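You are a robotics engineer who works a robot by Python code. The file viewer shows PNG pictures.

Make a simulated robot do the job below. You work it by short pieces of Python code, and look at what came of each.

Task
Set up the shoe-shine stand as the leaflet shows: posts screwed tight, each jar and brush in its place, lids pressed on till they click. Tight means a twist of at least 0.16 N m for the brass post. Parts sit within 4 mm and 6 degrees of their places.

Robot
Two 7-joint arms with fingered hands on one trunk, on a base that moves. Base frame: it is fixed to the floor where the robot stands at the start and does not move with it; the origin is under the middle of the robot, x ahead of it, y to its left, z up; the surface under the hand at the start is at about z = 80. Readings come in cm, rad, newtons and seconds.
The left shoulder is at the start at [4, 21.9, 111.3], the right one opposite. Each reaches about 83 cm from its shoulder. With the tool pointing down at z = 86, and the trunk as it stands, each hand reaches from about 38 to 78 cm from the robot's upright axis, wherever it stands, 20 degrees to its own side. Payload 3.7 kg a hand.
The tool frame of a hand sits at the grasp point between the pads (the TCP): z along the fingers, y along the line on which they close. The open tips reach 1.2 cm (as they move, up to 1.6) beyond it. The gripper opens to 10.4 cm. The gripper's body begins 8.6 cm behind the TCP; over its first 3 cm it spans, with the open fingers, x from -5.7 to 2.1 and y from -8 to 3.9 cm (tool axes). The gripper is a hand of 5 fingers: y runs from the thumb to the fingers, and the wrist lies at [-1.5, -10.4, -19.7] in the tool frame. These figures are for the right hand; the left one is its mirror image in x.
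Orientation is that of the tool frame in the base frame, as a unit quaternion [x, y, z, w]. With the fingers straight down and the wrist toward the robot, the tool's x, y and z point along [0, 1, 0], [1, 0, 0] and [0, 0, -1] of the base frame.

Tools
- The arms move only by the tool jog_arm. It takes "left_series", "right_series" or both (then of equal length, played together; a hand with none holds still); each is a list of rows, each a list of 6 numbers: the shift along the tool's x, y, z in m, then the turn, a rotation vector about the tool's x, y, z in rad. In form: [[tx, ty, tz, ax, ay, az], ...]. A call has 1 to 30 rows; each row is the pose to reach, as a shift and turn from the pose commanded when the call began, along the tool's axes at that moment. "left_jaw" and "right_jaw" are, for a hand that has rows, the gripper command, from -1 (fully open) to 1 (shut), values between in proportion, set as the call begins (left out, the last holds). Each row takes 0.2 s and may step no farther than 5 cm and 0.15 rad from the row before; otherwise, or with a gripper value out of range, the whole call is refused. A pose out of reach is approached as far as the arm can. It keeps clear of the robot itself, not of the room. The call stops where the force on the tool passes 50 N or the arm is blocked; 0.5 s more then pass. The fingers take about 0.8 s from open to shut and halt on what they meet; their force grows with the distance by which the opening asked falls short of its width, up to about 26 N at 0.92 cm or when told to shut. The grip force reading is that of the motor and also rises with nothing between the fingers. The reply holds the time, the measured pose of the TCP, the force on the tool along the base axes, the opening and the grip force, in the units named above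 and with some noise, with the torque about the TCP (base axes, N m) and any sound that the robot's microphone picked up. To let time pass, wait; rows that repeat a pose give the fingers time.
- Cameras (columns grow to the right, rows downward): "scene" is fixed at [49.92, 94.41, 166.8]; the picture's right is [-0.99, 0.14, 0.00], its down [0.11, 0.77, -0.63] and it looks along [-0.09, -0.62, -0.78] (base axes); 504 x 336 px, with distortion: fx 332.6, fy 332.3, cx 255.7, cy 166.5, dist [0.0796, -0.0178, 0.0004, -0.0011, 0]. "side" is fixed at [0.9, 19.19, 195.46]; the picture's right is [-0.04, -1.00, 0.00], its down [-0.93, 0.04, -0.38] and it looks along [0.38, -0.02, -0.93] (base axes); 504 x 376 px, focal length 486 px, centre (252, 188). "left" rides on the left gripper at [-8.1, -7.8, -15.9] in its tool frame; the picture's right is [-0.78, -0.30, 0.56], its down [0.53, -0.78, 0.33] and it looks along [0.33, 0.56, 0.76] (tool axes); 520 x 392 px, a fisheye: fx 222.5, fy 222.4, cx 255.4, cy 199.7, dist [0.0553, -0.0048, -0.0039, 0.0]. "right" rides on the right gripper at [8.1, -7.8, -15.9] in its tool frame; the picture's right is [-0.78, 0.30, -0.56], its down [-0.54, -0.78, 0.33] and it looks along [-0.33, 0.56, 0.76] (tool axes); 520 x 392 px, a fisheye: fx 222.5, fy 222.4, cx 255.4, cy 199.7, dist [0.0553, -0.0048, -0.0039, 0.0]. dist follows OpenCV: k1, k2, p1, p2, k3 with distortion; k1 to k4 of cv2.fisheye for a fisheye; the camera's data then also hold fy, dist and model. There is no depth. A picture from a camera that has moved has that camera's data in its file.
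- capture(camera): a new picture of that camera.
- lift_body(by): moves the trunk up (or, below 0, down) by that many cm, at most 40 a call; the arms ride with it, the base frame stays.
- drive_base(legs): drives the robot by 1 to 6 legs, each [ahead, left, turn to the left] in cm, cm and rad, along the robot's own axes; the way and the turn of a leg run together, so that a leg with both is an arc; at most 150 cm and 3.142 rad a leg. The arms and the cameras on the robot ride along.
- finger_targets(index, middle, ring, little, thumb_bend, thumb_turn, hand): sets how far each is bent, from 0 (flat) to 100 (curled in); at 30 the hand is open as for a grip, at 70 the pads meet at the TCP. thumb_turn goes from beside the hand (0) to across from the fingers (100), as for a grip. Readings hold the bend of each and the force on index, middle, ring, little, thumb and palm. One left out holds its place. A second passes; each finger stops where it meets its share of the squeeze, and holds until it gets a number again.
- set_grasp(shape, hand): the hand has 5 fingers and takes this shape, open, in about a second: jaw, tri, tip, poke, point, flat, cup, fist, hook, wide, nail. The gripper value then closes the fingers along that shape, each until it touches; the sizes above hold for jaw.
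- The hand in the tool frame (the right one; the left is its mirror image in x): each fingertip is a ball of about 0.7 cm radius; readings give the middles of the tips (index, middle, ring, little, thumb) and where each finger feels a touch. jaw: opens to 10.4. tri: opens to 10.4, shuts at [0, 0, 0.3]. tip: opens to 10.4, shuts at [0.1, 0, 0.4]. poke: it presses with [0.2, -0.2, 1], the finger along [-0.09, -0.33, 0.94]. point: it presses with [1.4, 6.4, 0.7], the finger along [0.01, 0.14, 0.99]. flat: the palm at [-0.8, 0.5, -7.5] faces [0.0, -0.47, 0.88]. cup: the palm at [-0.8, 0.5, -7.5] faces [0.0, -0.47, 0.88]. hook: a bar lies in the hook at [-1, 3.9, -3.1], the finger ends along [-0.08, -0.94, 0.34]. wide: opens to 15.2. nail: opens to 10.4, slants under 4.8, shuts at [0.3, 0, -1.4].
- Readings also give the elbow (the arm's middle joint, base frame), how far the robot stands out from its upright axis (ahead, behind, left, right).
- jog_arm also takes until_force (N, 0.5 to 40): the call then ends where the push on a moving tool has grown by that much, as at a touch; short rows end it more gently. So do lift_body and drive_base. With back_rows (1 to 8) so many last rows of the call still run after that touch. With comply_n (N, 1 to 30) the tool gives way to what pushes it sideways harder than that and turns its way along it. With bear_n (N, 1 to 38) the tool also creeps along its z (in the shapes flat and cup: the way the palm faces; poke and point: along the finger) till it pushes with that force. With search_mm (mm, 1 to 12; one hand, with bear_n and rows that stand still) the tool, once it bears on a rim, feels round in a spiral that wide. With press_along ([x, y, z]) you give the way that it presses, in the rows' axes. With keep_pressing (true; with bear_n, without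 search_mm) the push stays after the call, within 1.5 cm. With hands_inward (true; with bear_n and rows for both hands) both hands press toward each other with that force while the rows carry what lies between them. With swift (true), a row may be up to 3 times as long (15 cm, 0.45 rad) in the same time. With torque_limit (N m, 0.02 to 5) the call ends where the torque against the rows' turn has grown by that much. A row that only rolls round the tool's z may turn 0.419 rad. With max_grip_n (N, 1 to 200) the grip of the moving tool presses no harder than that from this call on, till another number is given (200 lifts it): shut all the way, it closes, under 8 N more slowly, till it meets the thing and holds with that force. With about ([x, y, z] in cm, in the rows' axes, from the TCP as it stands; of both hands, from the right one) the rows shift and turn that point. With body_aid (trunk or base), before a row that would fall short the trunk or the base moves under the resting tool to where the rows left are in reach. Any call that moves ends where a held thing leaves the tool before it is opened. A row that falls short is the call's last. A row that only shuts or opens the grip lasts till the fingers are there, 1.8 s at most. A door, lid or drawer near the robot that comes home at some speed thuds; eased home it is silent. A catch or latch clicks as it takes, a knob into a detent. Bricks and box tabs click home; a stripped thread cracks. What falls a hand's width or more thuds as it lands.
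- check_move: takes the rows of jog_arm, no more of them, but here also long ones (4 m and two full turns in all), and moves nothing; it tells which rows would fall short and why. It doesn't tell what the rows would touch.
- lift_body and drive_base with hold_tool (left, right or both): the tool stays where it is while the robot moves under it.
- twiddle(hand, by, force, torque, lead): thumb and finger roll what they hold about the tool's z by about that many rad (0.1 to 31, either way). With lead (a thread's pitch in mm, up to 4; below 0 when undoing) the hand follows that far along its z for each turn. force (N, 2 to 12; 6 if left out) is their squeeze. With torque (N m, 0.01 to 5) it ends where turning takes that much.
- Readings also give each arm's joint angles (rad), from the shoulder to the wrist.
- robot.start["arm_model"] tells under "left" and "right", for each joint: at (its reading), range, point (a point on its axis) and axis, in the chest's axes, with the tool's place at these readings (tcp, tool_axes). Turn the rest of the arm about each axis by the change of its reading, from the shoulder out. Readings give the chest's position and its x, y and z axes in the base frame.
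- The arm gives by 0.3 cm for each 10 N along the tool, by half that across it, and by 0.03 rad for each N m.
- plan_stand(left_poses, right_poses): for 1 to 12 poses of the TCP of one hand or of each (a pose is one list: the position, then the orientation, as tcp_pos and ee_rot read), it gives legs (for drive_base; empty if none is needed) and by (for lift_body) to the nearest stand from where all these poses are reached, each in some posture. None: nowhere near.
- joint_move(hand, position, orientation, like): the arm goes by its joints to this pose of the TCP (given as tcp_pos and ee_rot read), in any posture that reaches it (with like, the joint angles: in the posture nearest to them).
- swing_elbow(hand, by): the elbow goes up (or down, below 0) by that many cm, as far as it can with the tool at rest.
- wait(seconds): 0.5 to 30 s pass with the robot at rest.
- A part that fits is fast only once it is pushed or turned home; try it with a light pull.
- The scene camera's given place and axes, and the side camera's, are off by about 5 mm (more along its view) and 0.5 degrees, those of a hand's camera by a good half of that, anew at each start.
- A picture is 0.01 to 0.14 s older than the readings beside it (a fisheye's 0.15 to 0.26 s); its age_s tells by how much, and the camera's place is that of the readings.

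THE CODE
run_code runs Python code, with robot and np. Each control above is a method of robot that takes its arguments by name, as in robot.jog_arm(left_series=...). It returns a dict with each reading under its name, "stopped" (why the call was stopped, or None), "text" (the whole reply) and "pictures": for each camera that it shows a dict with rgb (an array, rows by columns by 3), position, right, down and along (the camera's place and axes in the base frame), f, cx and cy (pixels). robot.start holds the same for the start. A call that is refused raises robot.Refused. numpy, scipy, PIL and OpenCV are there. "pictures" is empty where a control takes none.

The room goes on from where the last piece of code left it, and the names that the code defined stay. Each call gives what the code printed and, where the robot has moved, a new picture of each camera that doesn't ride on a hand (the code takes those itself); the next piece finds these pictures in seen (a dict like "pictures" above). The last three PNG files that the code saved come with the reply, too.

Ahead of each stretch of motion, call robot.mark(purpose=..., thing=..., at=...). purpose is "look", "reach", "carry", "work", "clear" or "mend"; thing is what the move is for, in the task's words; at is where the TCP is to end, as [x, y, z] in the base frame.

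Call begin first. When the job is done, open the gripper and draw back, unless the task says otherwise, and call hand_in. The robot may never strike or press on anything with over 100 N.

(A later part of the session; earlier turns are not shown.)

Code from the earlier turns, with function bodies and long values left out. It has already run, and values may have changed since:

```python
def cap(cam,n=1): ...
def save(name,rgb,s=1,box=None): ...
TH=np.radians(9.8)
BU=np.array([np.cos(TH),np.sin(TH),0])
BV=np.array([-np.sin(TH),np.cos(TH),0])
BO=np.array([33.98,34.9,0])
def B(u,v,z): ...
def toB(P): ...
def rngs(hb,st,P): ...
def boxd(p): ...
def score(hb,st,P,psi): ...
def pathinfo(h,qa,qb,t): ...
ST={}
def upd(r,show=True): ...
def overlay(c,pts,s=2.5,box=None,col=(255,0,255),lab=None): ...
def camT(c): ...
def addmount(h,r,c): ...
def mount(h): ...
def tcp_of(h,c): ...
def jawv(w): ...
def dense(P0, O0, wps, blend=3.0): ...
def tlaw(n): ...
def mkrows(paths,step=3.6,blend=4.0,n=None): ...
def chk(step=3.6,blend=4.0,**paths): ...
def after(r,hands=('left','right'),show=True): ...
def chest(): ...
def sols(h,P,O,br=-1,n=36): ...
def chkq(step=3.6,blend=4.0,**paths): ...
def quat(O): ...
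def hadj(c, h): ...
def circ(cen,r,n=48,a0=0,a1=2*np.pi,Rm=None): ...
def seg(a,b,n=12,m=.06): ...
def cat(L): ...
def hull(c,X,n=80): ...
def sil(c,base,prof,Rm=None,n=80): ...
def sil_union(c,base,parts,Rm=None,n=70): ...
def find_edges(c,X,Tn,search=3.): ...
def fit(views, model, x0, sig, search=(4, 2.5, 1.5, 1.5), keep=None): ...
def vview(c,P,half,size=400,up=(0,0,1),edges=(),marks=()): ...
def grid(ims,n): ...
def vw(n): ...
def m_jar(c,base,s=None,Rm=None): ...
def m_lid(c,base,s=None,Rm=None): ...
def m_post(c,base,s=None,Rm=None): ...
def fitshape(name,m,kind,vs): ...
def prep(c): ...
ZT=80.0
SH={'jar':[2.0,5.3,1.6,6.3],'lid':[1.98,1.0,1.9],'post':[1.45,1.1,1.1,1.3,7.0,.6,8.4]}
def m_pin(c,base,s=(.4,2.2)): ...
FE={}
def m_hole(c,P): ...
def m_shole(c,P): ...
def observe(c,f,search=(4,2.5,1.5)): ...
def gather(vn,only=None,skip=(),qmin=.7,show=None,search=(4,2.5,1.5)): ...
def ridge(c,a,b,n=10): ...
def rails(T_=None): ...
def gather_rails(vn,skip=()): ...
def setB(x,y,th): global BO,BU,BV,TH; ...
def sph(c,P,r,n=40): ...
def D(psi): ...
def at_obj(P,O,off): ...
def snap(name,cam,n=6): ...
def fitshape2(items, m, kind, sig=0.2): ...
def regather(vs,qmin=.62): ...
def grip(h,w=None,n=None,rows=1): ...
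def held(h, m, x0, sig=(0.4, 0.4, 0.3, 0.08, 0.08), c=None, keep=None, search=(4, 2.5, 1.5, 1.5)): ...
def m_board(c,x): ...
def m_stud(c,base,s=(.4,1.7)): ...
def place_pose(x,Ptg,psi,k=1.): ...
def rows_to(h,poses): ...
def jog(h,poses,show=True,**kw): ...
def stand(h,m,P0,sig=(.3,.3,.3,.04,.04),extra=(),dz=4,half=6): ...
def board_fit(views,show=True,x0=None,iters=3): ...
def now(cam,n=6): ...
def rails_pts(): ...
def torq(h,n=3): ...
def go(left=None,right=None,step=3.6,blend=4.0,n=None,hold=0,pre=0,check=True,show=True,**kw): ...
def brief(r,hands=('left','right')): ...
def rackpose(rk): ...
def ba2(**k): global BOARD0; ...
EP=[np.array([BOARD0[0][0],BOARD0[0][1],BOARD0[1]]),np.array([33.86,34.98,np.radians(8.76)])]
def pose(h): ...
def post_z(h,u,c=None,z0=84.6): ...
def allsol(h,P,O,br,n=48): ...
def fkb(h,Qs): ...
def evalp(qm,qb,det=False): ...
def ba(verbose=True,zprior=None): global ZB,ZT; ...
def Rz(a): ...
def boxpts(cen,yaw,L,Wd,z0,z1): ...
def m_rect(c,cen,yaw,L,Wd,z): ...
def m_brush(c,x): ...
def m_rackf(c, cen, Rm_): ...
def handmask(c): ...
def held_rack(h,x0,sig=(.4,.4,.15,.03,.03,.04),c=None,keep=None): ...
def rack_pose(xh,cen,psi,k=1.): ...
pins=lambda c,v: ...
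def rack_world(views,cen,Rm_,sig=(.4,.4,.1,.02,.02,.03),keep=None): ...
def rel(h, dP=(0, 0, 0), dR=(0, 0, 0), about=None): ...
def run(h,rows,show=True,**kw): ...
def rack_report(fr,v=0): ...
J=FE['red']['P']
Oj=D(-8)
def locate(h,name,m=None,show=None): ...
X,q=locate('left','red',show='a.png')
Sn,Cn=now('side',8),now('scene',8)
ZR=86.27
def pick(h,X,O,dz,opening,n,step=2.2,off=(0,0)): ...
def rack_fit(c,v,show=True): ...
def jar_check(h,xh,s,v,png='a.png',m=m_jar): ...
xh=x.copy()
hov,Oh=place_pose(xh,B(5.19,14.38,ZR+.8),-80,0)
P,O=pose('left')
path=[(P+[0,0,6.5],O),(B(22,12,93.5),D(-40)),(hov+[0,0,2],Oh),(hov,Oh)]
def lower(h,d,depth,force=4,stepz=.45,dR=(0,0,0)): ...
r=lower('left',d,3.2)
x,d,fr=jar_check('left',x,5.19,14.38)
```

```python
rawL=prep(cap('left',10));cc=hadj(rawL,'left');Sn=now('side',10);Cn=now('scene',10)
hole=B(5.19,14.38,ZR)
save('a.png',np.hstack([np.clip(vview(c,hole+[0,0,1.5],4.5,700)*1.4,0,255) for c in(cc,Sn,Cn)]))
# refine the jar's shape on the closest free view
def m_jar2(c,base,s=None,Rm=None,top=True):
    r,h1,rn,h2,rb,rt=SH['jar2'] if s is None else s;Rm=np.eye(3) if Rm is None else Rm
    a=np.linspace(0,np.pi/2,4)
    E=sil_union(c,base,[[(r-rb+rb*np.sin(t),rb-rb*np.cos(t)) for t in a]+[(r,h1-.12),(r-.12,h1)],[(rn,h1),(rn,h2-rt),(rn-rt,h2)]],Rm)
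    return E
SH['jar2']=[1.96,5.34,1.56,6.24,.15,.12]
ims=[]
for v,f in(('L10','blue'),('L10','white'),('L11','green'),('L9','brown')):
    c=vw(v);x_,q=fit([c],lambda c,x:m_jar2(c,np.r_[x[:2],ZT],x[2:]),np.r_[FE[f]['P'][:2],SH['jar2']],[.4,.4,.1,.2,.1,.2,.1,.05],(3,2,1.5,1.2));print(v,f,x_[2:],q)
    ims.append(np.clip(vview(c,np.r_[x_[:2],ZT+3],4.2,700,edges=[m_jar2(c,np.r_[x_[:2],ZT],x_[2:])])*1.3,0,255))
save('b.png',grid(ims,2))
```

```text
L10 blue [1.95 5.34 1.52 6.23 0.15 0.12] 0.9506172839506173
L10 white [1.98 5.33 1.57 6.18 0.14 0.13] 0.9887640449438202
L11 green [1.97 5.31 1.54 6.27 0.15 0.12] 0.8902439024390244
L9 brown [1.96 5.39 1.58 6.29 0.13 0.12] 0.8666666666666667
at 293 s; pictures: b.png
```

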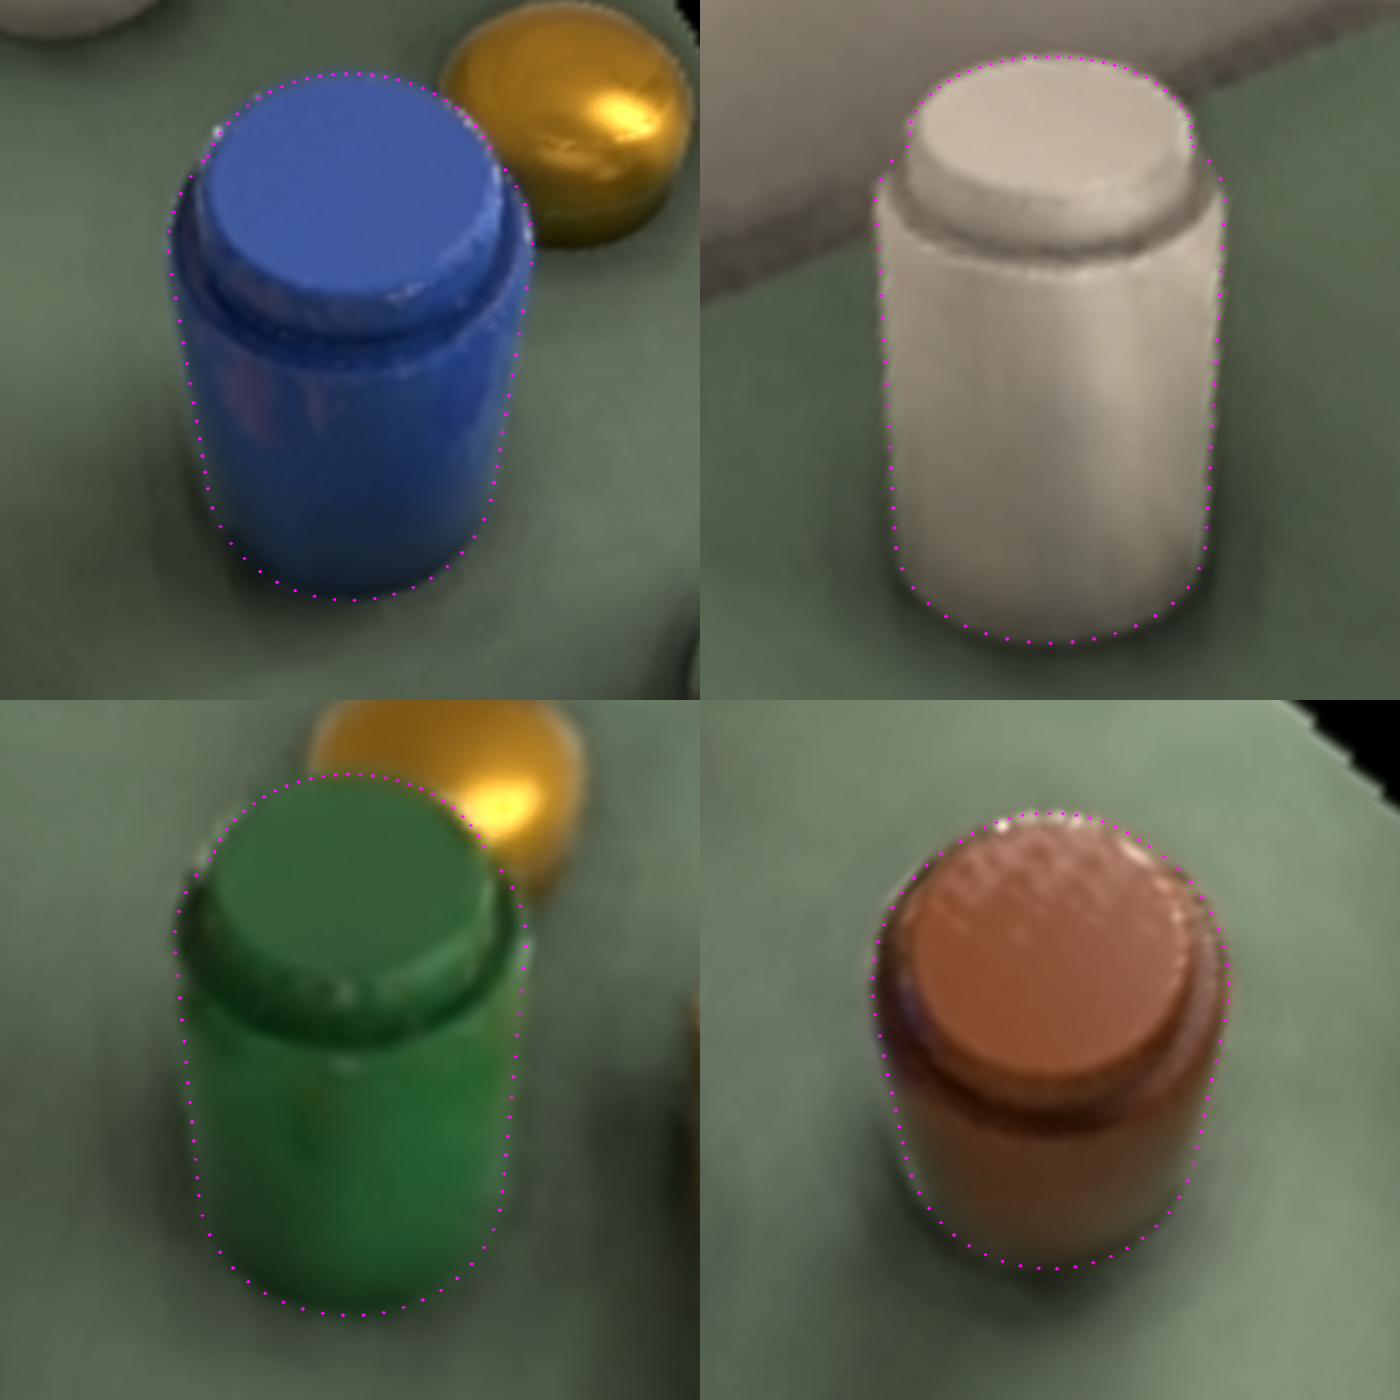

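View /workdir/runs/start0/a.png

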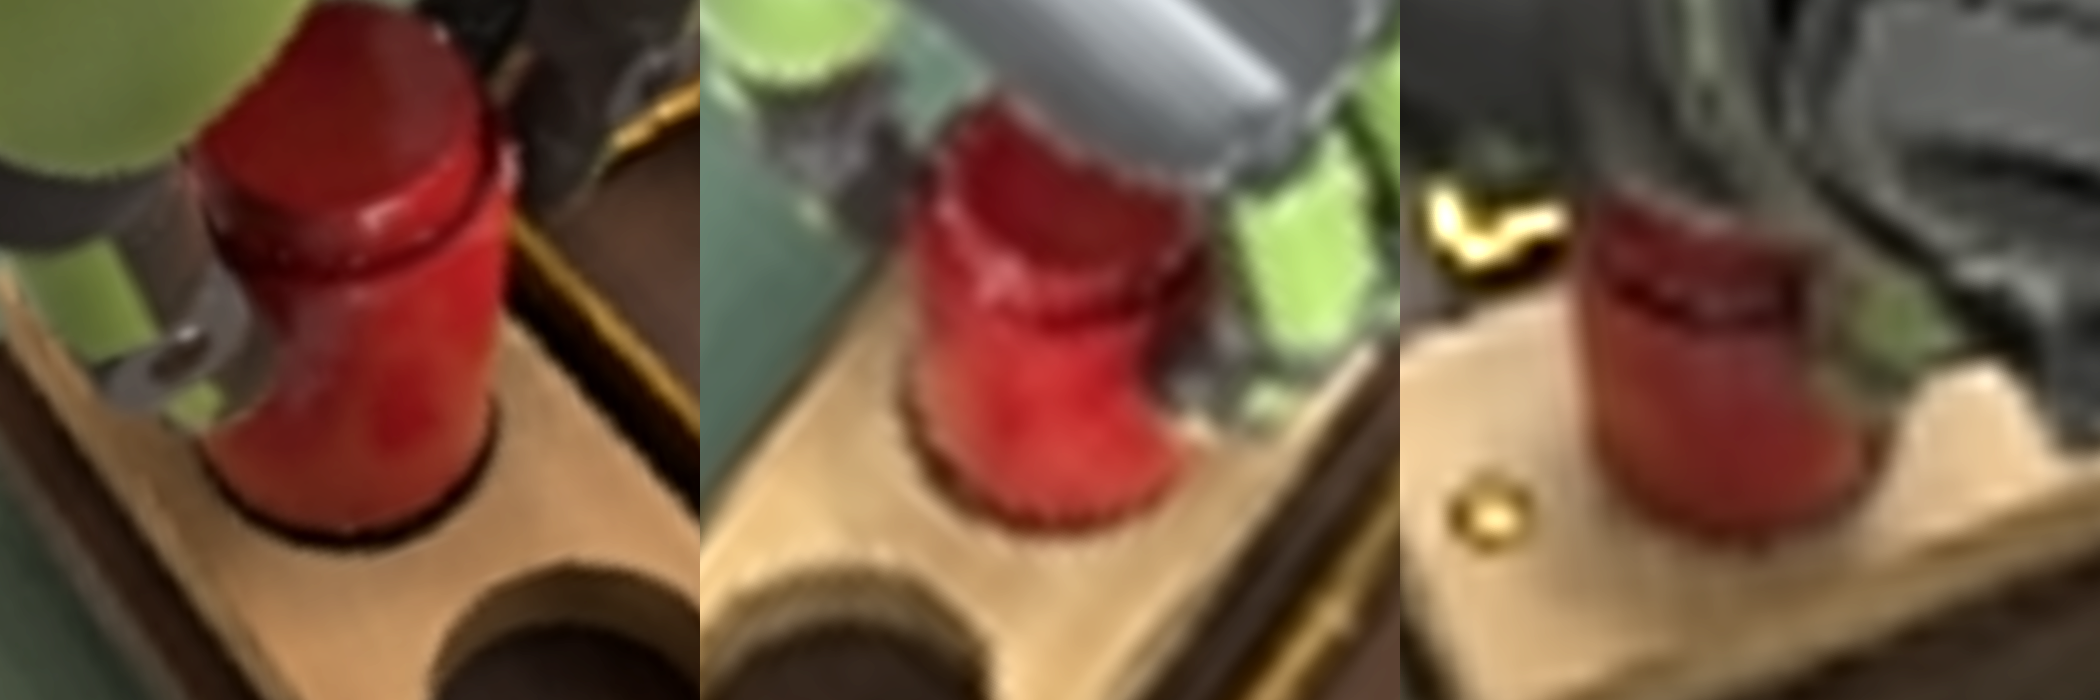

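```python
dd=0.15*(np.cos(np.radians(145))*BU+np.sin(np.radians(145))*BV)
row=rel('left',dd+[0,0,.08])
robot.mark(purpose='carry',thing='red jar into the far hole',at=(pose('left')[0]-[0,0,2.1]).tolist())
z0=pose('left')[0][2]
r=run('left',[row]*11,bear_n=4);print(z0-pose('left')[0][2])
cc=now('left',8);Sn=now('side',8);Cn=now('scene',8)
save('a.png',np.hstack([np.clip(vview(c,hole+[0,0,1.5],4.5,600)*1.4,0,255) for c in(cc,Sn,Cn)]))
```

```text
+ left_mean force [-0.32, 0.06, -0.7]
 + left_touch [[-0.58, 1.49, 0.41], [0.8, 1.92, 0.39], None, None, [0.08, -2.02, 0.2]]
left B [ 5.03 14.41 89.36] psi -79.8 z [-0.   -0.01 -1.  ] F [-0.2, 0.4, -1.6] T [-0.03, 0.01, 0.02] gap 3.07 ff [6.2, 7.8, 0.0, 0.0, 13.5, 0.1] q [ 1.44  1.46 -1.51  2.06  1.97 -1.01 -0.78]
1.580606752662007
at 296 s; pictures: scene, side, a.png
```

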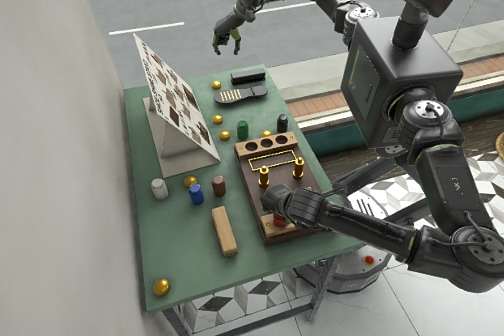

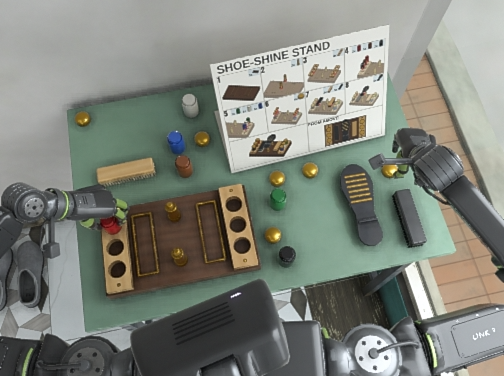

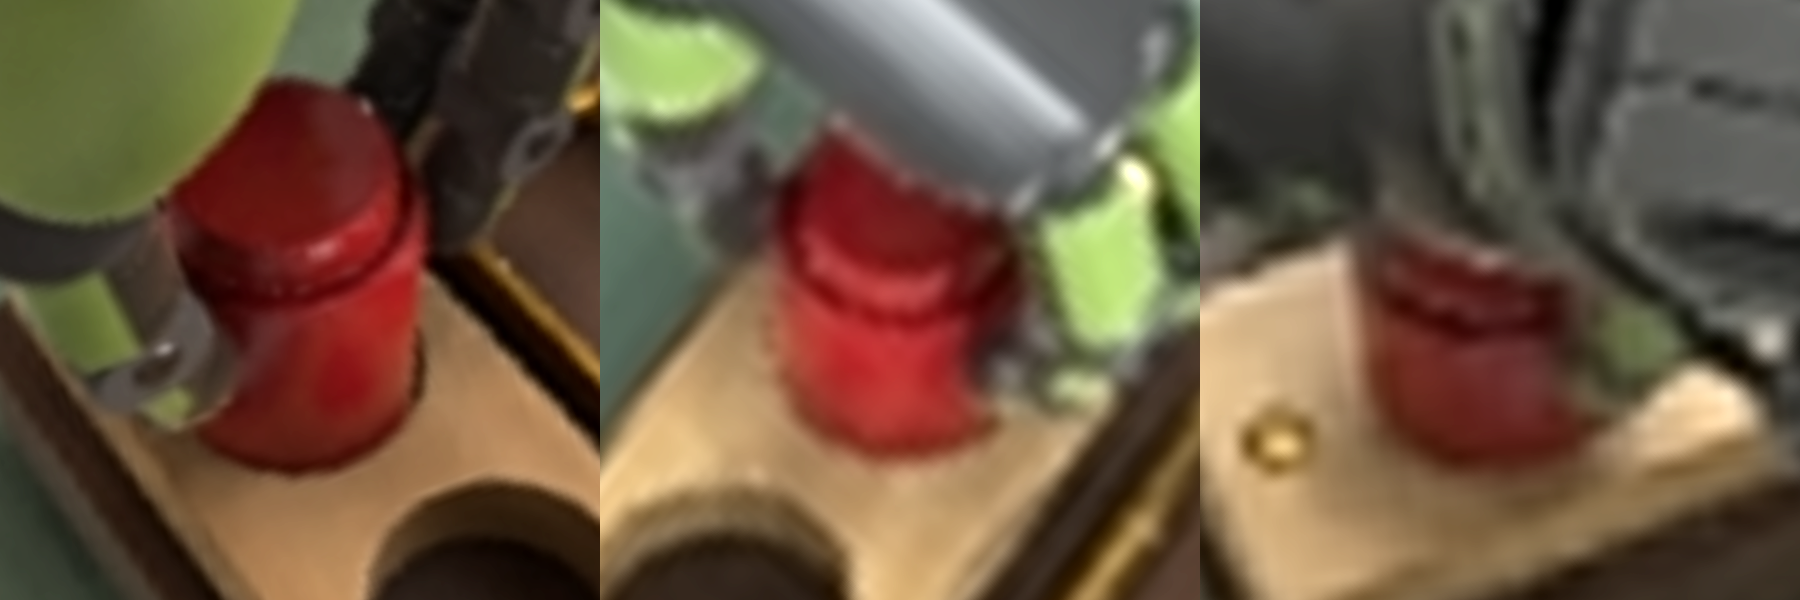

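```python
r=lower('left',[0,0,0],1.0,force=4,stepz=.3)
def rack_fit(c,v,show=True):
    cen=B(0,v,ZR);x,q=fit([c],lambda c,x:m_rackf(c,cen+x[:3],Rz(TH+x[3])),[0,0,0,0],[.3,.3,.1,.01],(3.5,2,1.3,1.2))
    if show: print('rack off',x[:3],'%.2f deg q %.2f'%(np.degrees(x[3]),q))
    return cen+x[:3],Rz(TH+x[3])
raw=prep(cap('left',8));cc=hadj(raw,'left');P,O=tcp_of('left',raw)
cen,Rm_=rack_fit(cc,14.38);hb=cen+Rm_@[5.19,0,-2.02];print('hole bottom in tool',O.T@(hb-P),'held before',xh)
x,cc,E,fr=held('left',m_jar,xh,sig=(.25,.25,.02,.005,.005),c=raw,keep=lambda c,X:X[:,2]>87)
save('a.png',vview(cc,fr[0]+[0,0,3],7,900,edges=[E,m_rackf(cc,cen,Rm_)]))
```

```text
STOPPED: stopped in row 4 (left hand): the force on the tool changed by as much as was asked; the commanded pose now lies on the row's line, as far along as the tool got
 + left_touch [[-0.56, 1.66, 0.42], [0.82, 1.94, 0.51], None, None, [0.07, -2.0, 0.36]]
left B [ 5.05 14.29 88.98] psi -79.8 z [-0.   -0.01 -1.  ] F [-0.5, -0.1, 0.7] T [-0.02, 0.01, 0.0] gap 3.08 ff [6.3, 8.0, 0.1, 0.1, 13.9, 0.0] q [ 1.42  1.45 -1.51  2.06  1.96 -1.   -0.78]
 went down 0.36
rack off [ 0.04 -0.07 -0.06] -0.25 deg q 0.74
hole bottom in tool [ 0.23 -0.1   4.84] held before [ 0.22 -0.17  4.54 -0.    0.01]
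held [ 0.32 -0.06  4.54] tilt deg [-0.05  0.57] q 0.49
at 297 s; pictures: scene, side, a.png
```

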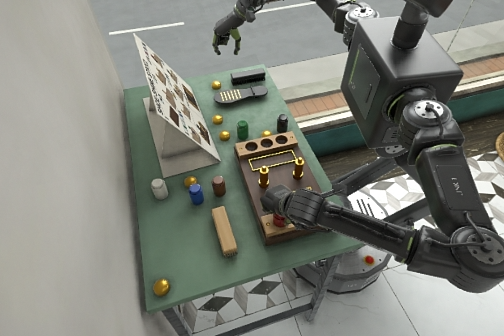

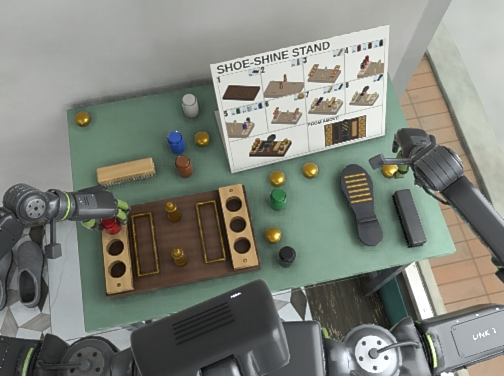

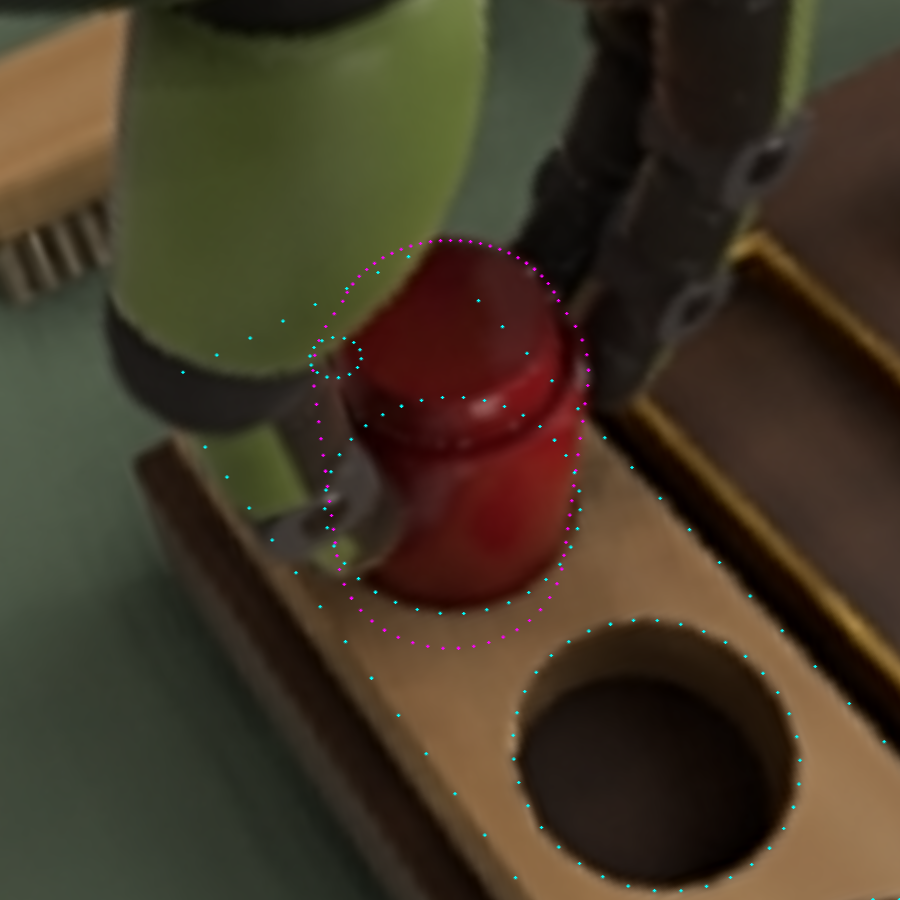

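```python
def m_jarH(c,base,s=None,Rm=None): return m_jar2(c,base,[1.97,5.53,1.55,6.43,.15,.12],Rm)
ZJ=80.25
def circum(tips):
    A,B_,T_=[np.array(tips[i][:2]) for i in(0,1,4)];return np.linalg.solve(2*np.array([B_-A,T_-A]),[B_@B_-A@A,T_@T_-A@A])-[0,.04]
TIPS=[]
def jar_held(h,z,raw=None):
    x,cc,E,fr=held(h,m_jarH,[.15,-.05,z,0,0],sig=(.4,.4,.02,.012,.012),c=raw)
    print('  by fingertips',circum(ST[h+'_fingertips']));return x,cc,E,fr
def jar_check(h,xh,s,v,png='a.png'):
    raw=prep(cap(h,6));P,O=tcp_of(h,raw)
    x,cc,E,fr=held(h,m_jarH,xh,sig=(.15,.15,.02,.012,.012),c=raw,search=(2.5,1.5,1.5))
    print('  by fingertips',circum(ST[h+'_fingertips']))
    cen,Rm_=rack_fit(cc,v);hole=cen+Rm_@[s,0,0];d=hole-fr[0]
    print('to hole (u,v,z)',np.array([d@BU,d@BV,d[2]]),'axis',fr[1][:,2])
    save(png,np.clip(vview(cc,fr[0],9,900,edges=[E,m_rackf(cc,cen,Rm_)])*1.3,0,255));return x,d,fr
def fetch_jar(h,name,psi,via,label,opening=5.8):
    P,O=pose(h);J=FE[name]['P'];Oj=D(psi);hov=J+[0,0,10.5]
    robot.mark(purpose='reach',thing=label,at=(J+[0,0,4.5]).tolist())
    r=go(**{h:via+[(hov+[0,0,2.5],Oj),(hov,Oj)],h+'_jaw':jawv(opening)},pre=1,blend=3.2,hold=1)
    X,q=locate(h,name,show='b.png');return X,q,Oj
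P,O=pose('left')
X,q,Oj=fetch_jar('left','brown',-62,[(P+[0,0,7],O)],'brown jar')
```

```text
left B [18.37 -4.01 91.09] psi -62.5 z [ 0.01  0.   -1.  ] F [-0.1, -0.2, -0.2] T [0.02, 0.0, -0.03] gap 5.83 ff [0.0, 0.1, 0.0, 0.1, 0.0, 0.0] q [ 1.52  0.78 -1.53  1.69  1.55 -0.93 -0.04]
brown off [-0.25 -0.05  0.  ] q 0.91 in tool [ 0.07 -0.13 10.57]
at 302 s; pictures: scene, side, b.png
```

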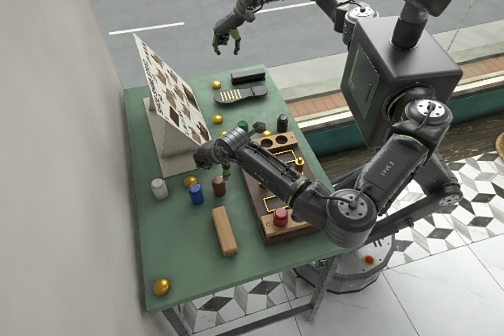

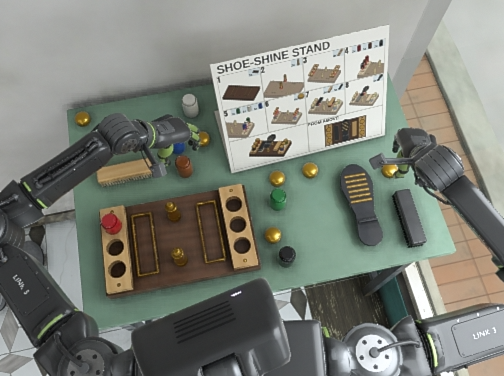

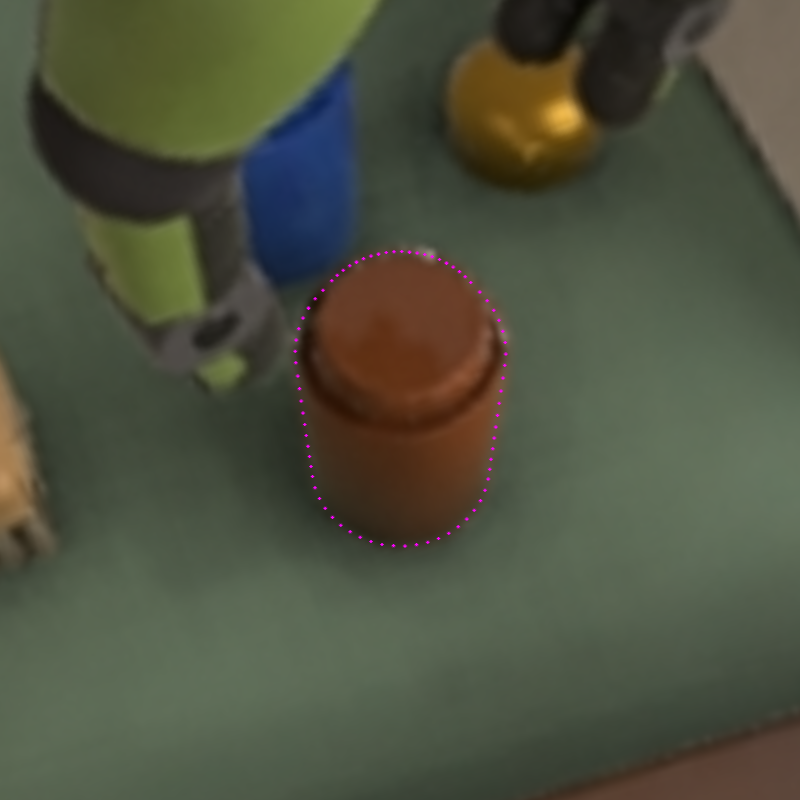

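```python
def take_jar(h,name,X,Oj,s,v,psi,via,label):
    r=pick(h,X,Oj,4.55,5.6,14,off=(-.08 if h=='left' else .08,-.05))
    x,cc,E,fr=jar_held(h,pose(h)[0][2]-ZJ);xh=x.copy();FE[name]['gone']=True
    hov,Oh=place_pose(xh,B(s,v,ZR+.8),psi,0);P,O=pose(h)
    robot.mark(purpose='carry',thing=label,at=hov.tolist())
    r=go(**{h:[(P+[0,0,via[0]],O)]+via[1:]+[(hov+[0,0,5],Oh),(hov,Oh)]},step=3.4,blend=3,hold=2)
    return (xh,)+jar_check(h,xh,s,v)
xh,x,d,fr=take_jar('left','brown',X,Oj,0,14.38,-90,[8,(B(9,7,97.3),D(-78))],'brown jar to the left rack, middle hole')
```

```text
left B [18.59 -3.8  84.76] psi -62.0 z [-0.  0. -1.] F [0.5, 1.4, -0.4] T [0.01, -0.02, 0.02] gap 5.59 ff [0.0, 0.0, 0.0, 0.0, 0.0, 0.1] q [ 1.43  0.77 -1.59  1.65  1.49 -0.82 -0.05]
 + left_mean force [-0.19, -0.12, 0.11]
 + left_touch [[-0.68, 1.8, 0.4], [0.77, 1.84, 0.44], None, None, [-0.15, -2.02, 0.33]]
left B [18.59 -3.8  84.75] psi -62.0 z [-0.  0. -1.] F [0.1, -0.3, 0.2] T [0.0, -0.01, 0.03] gap 3.18 ff [6.5, 6.7, 0.1, 0.1, 13.4, 0.0] q [ 1.43  0.77 -1.59  1.65  1.49 -0.82 -0.05]
 tips [[-1.01, 2.2, 0.44], [0.92, 2.34, 0.39], [2.47, -0.68, -6.07], [3.6, -0.79, -6.63], [-0.03, -2.48, 0.28]] grip 13.6
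held [-0.01  0.04  4.51] tilt deg [0.19 0.87] q 0.75
  by fingertips [ 0.12 -0.05]
 + left_mean force [-0.06, 0.08, -0.97]
 + left_touch [[-0.67, 1.81, 0.38], [0.63, 1.81, 0.42], None, None, [-0.07, -1.99, 0.29]]
left B [ 0.04 14.47 91.56] psi -89.9 z [-0. -0. -1.] F [-0.2, -0.4, -1.5] T [0.0, -0.01, -0.03] gap 3.13 ff [6.5, 6.8, 0.1, 0.1, 13.3, 0.0] q [ 1.38  1.54 -1.4   2.18  2.05 -1.12 -0.89]
held [-0.04 -0.02  4.51] tilt deg [0.13 1.01] q 0.69
  by fingertips [ 0.12 -0.05]
rack off [ 0.01  0.04 -0.02] -0.15 deg q 0.63
to hole (u,v,z) [ 0.06 -0.09 -0.86] axis [-0.01 -0.    1.  ]
at 309 s; pictures: scene, side, a.png
```

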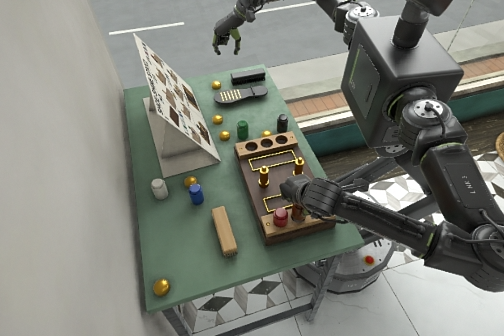

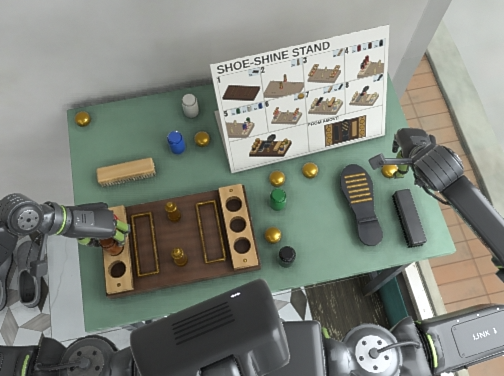

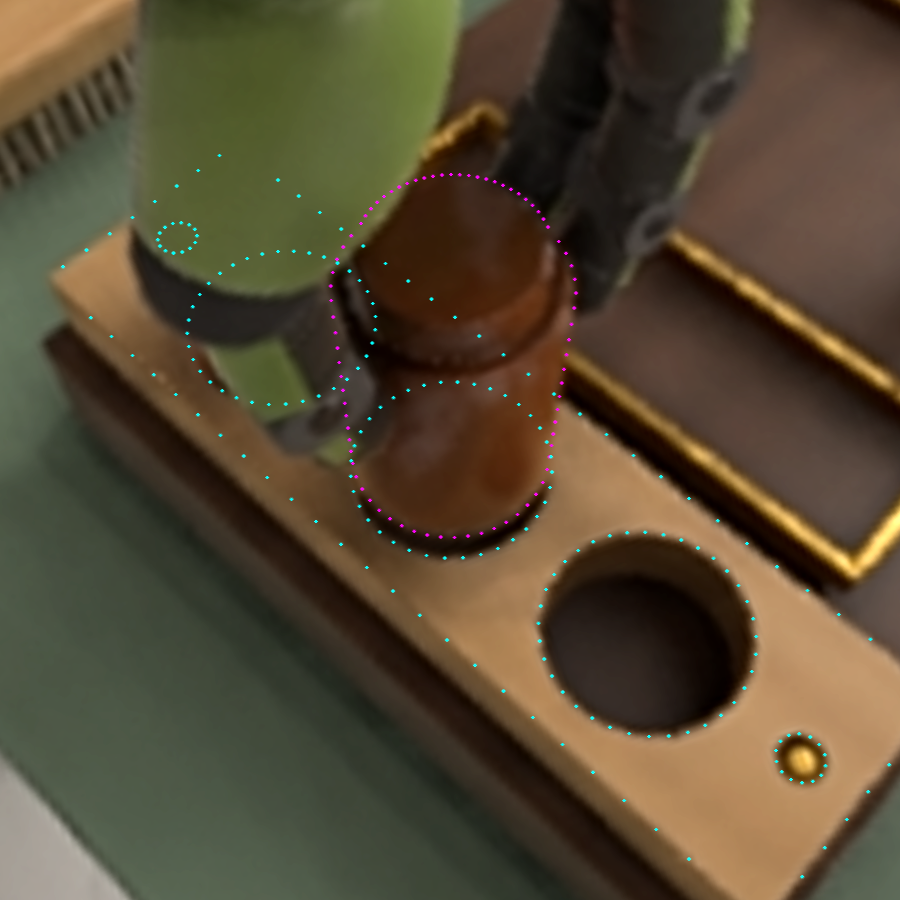

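```python
robot.mark(purpose='carry',thing='brown jar into the middle hole',at=(pose('left')[0]-[0,0,2.85]).tolist())
r=lower('left',0.03*BU-0.07*BV,3.3)
def holeview(h,s,v,png='a.png'):
    cs_=[now(h,6),now('side',6),now('scene',6)]
    save(png,np.hstack([np.clip(vview(c,B(s,v,ZR+1.5),4.5,600)*1.4,0,255) for c in cs_]))
holeview('left',0,14.38)
```

```text
STOPPED: stopped in row 5 (left hand): the force on the tool changed by as much as was asked; the commanded pose now lies on the row's line, as far along as the tool got
 + left_touch [[-0.58, 1.83, 0.36], [0.65, 1.77, 0.28], None, None, [-0.06, -2.01, 0.25]]
left B [ 0.14 14.33 90.61] psi -89.9 z [-0. -0. -1.] F [0.4, 0.6, -1.5] T [-0.01, -0.03, 0.0] gap 3.18 ff [6.8, 7.7, 0.1, 0.0, 13.3, 0.0] q [ 1.36  1.53 -1.41  2.18  2.03 -1.09 -0.9 ]
 went down 1.00
at 311 s; pictures: scene, side, a.png
```

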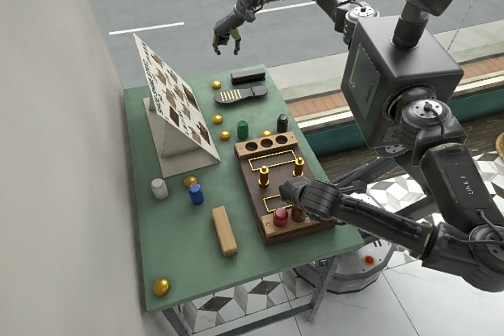

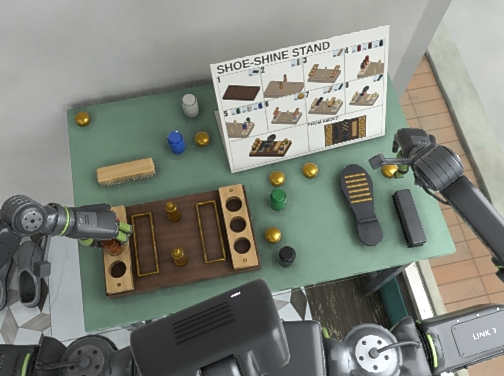

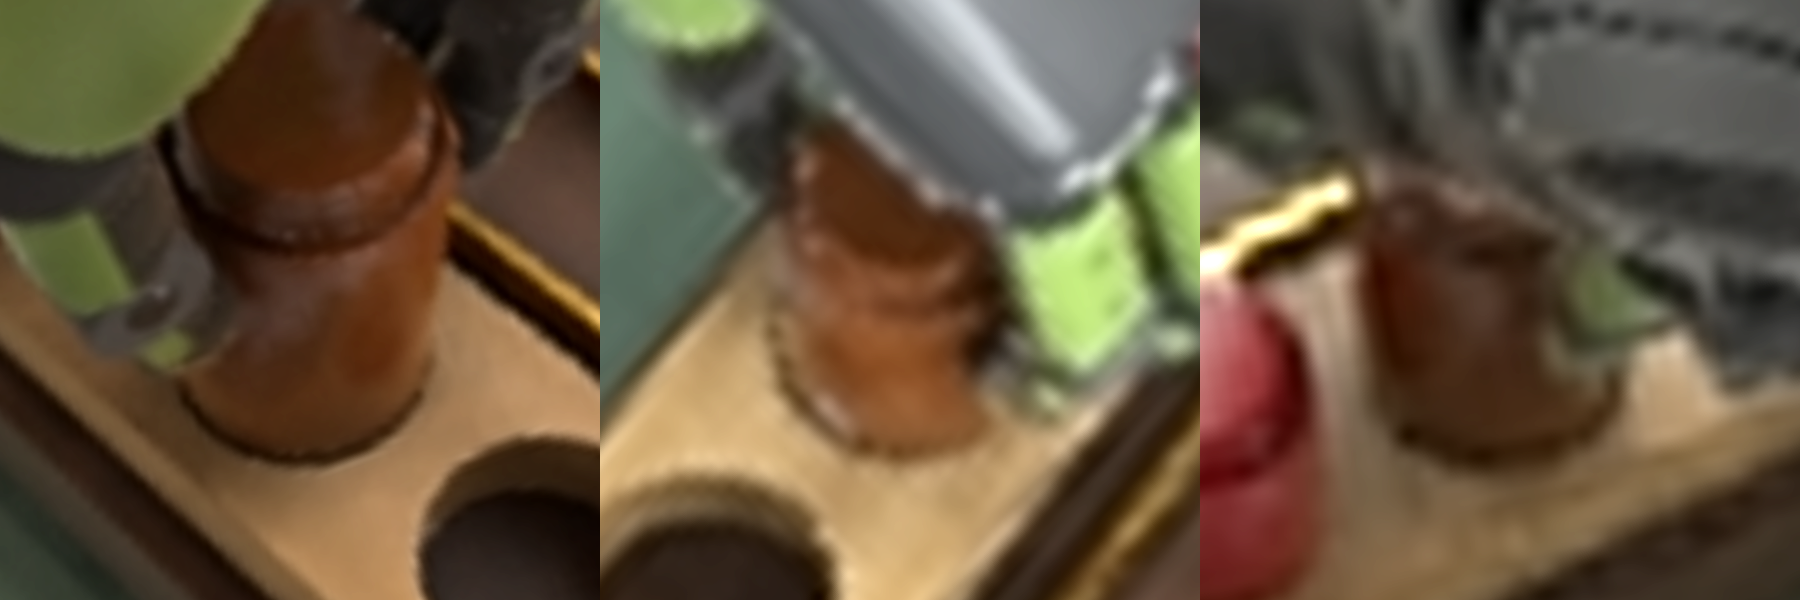

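```python
row=rel('left',0.09*BV-0.03*BU)
z0=pose('left')[0][2]
r=run('left',[row]*14,bear_n=4);print(z0-pose('left')[0][2],pose('left')[0][2]-xh[2])
holeview('left',0,14.38)
```

```text
+ left_mean force [0.14, -0.06, -0.64]
 + left_touch [[-0.75, 1.83, 0.4], [0.69, 1.82, 0.39], None, None, [0.08, -2.01, 0.32]]
left B [ 0.04 14.39 88.65] psi -89.9 z [-0. -0. -1.] F [-0.7, 0.5, 2.0] T [0.06, -0.01, 0.04] gap 3.19 ff [6.9, 7.7, 0.0, 0.0, 13.9, 0.0] q [ 1.31  1.53 -1.43  2.17  2.01 -1.04 -0.93]
1.912817525077969 84.17080444706035
at 314 s; pictures: scene, side, a.png
```

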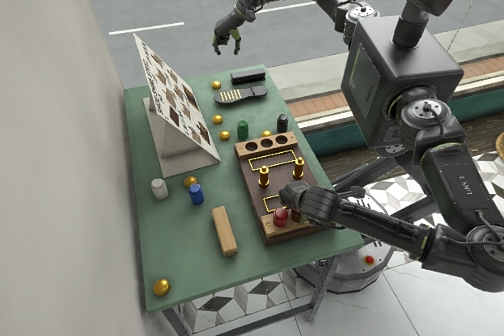

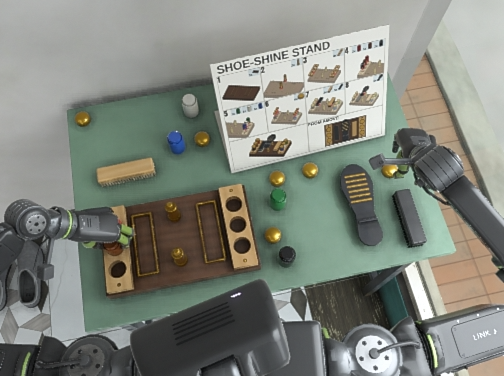

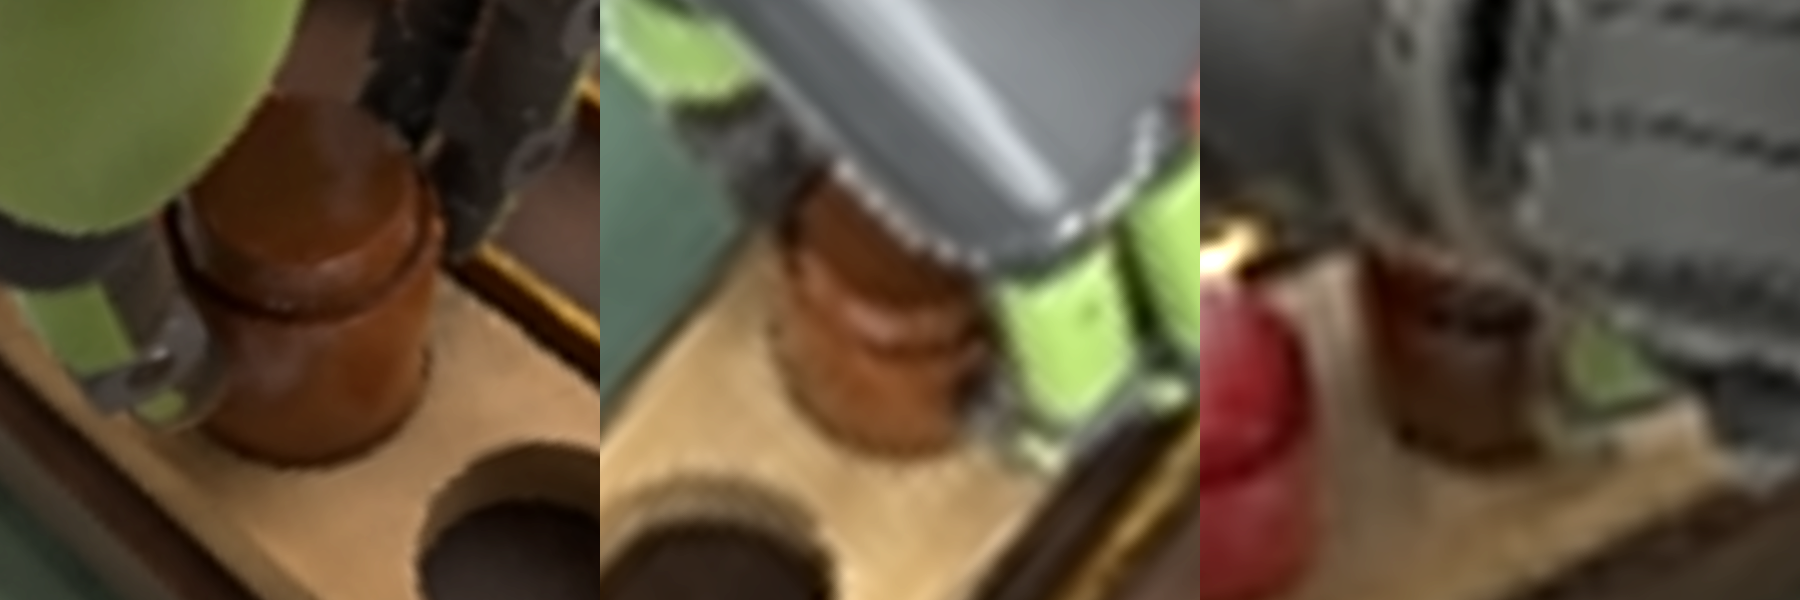

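```python
P,O=pose('left');J=FE['black']['P']
via=[(P+[0,0,8],O),(B(-4,0,97),D(-90)),(B(-7.5,-17,96),D(-90))]
print(chkq(left=via+[(J+[0,0,10.5],D(-90)),(J+[0,0,4.5],D(-90))]))
X,q,Oj=fetch_jar('left','black',-90,via,'black jar')
P,O=pose('left')
print(chkq(left=[(J+[0,0,4.5],Oj),(J+[0,0,14],Oj),(B(-7,-8,99),Oj),(B(-5.2,8,98.5),Oj),(B(-5.2,14.4,96),Oj),(B(-5.2,14.4,88.5),Oj)]))
```

```text
every row is in reach
left B [ -9.07 -24.12  90.92] psi -89.8 z [ 0. -0. -1.] F [0.0, 0.2, 0.0] T [0.03, 0.0, 0.02] gap 5.81 ff [0.1, 0.1, 0.0, 0.0, 0.0, 0.0] q [ 1.5   0.22 -1.55  2.1   1.19 -1.04  0.55]
black off [-0.04  0.    0.  ] q 0.90 in tool [-0.04  0.04 10.62]
every row is in reach
at 319 s; pictures: scene, side, b.png
```

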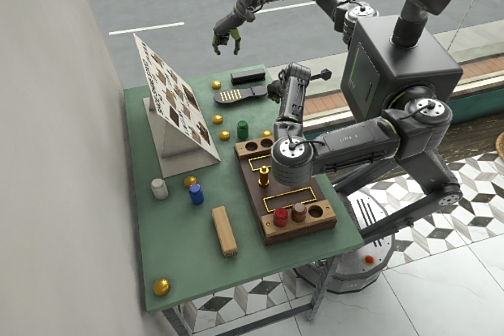

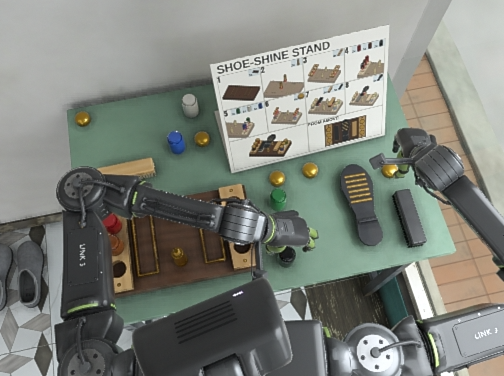

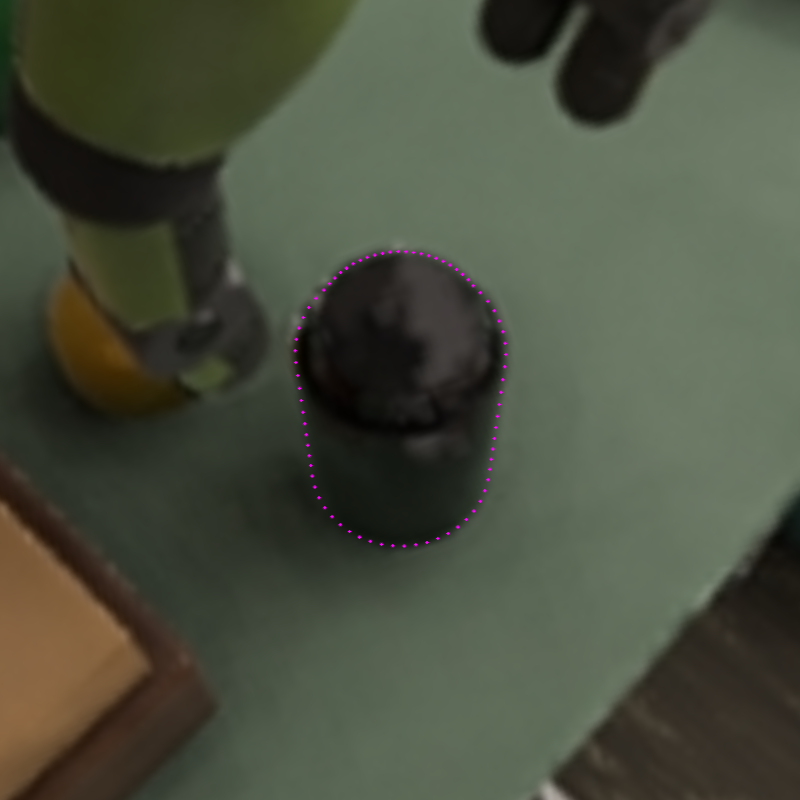

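```python
xh,x,d,fr=take_jar('left','black',X,Oj,-5.19,14.38,-92,[9,(B(-7,-9,99.3),D(-90)),(B(-5.4,6,99.3),D(-92))],'black jar to the left rack, near hole')
```

```text
left B [ -9.26 -24.2   84.74] psi -90.2 z [-0.  0. -1.] F [-0.2, -0.3, -0.6] T [-0.03, -0.03, 0.01] gap 5.48 ff [0.0, 0.0, 0.0, 0.0, 0.0, 0.0] q [ 1.38  0.21 -1.65  2.06  1.04 -0.97  0.53]
 + left_mean force [-0.15, 0.24, -0.08]
 + left_touch [[-0.64, 1.82, 0.42], [0.73, 1.86, 0.38], None, None, [-0.08, -2.02, 0.34]]
left B [ -9.28 -24.19  84.79] psi -90.2 z [-0.01 -0.   -1.  ] F [-0.2, -0.5, 0.7] T [-0.03, 0.04, -0.01] gap 3.25 ff [6.1, 5.9, 0.0, 0.1, 12.6, 0.1] q [ 1.38  0.22 -1.65  2.06  1.04 -0.97  0.53]
 tips [[-0.87, 2.25, 0.43], [0.93, 2.3, 0.37], [2.52, -0.69, -5.95], [3.55, -0.73, -6.56], [-0.01, -2.57, 0.36]] grip 14.0
held [-0.03 -0.01  4.62] tilt deg [0.23 0.76] q 0.76
  by fingertips [ 0.09 -0.1 ]
 + left_mean force [0.16, 0.06, -1.35]
 + left_touch [[-0.67, 1.78, 0.38], [0.71, 1.83, 0.37], None, None, [0.04, -2.07, 0.26]]
left B [-5.32 14.39 91.7 ] psi -92.0 z [ 0. -0. -1.] F [0.3, 0.6, -1.4] T [-0.02, 0.0, -0.05] gap 3.2 ff [7.2, 7.5, 0.0, 0.0, 13.6, 0.0] q [ 1.3   1.67 -1.32  2.36  2.07 -1.09 -0.89]
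held [-0.01 -0.1   4.62] tilt deg [0.61 0.96] q 0.50
  by fingertips [-0.07 -0.14]
rack off [-0.    0.05 -0.06] -0.03 deg q 0.42
to hole (u,v,z) [ 0.14 -0.02 -0.84] axis [-0.02 -0.01  1.  ]
at 328 s; pictures: scene, side, a.png
```

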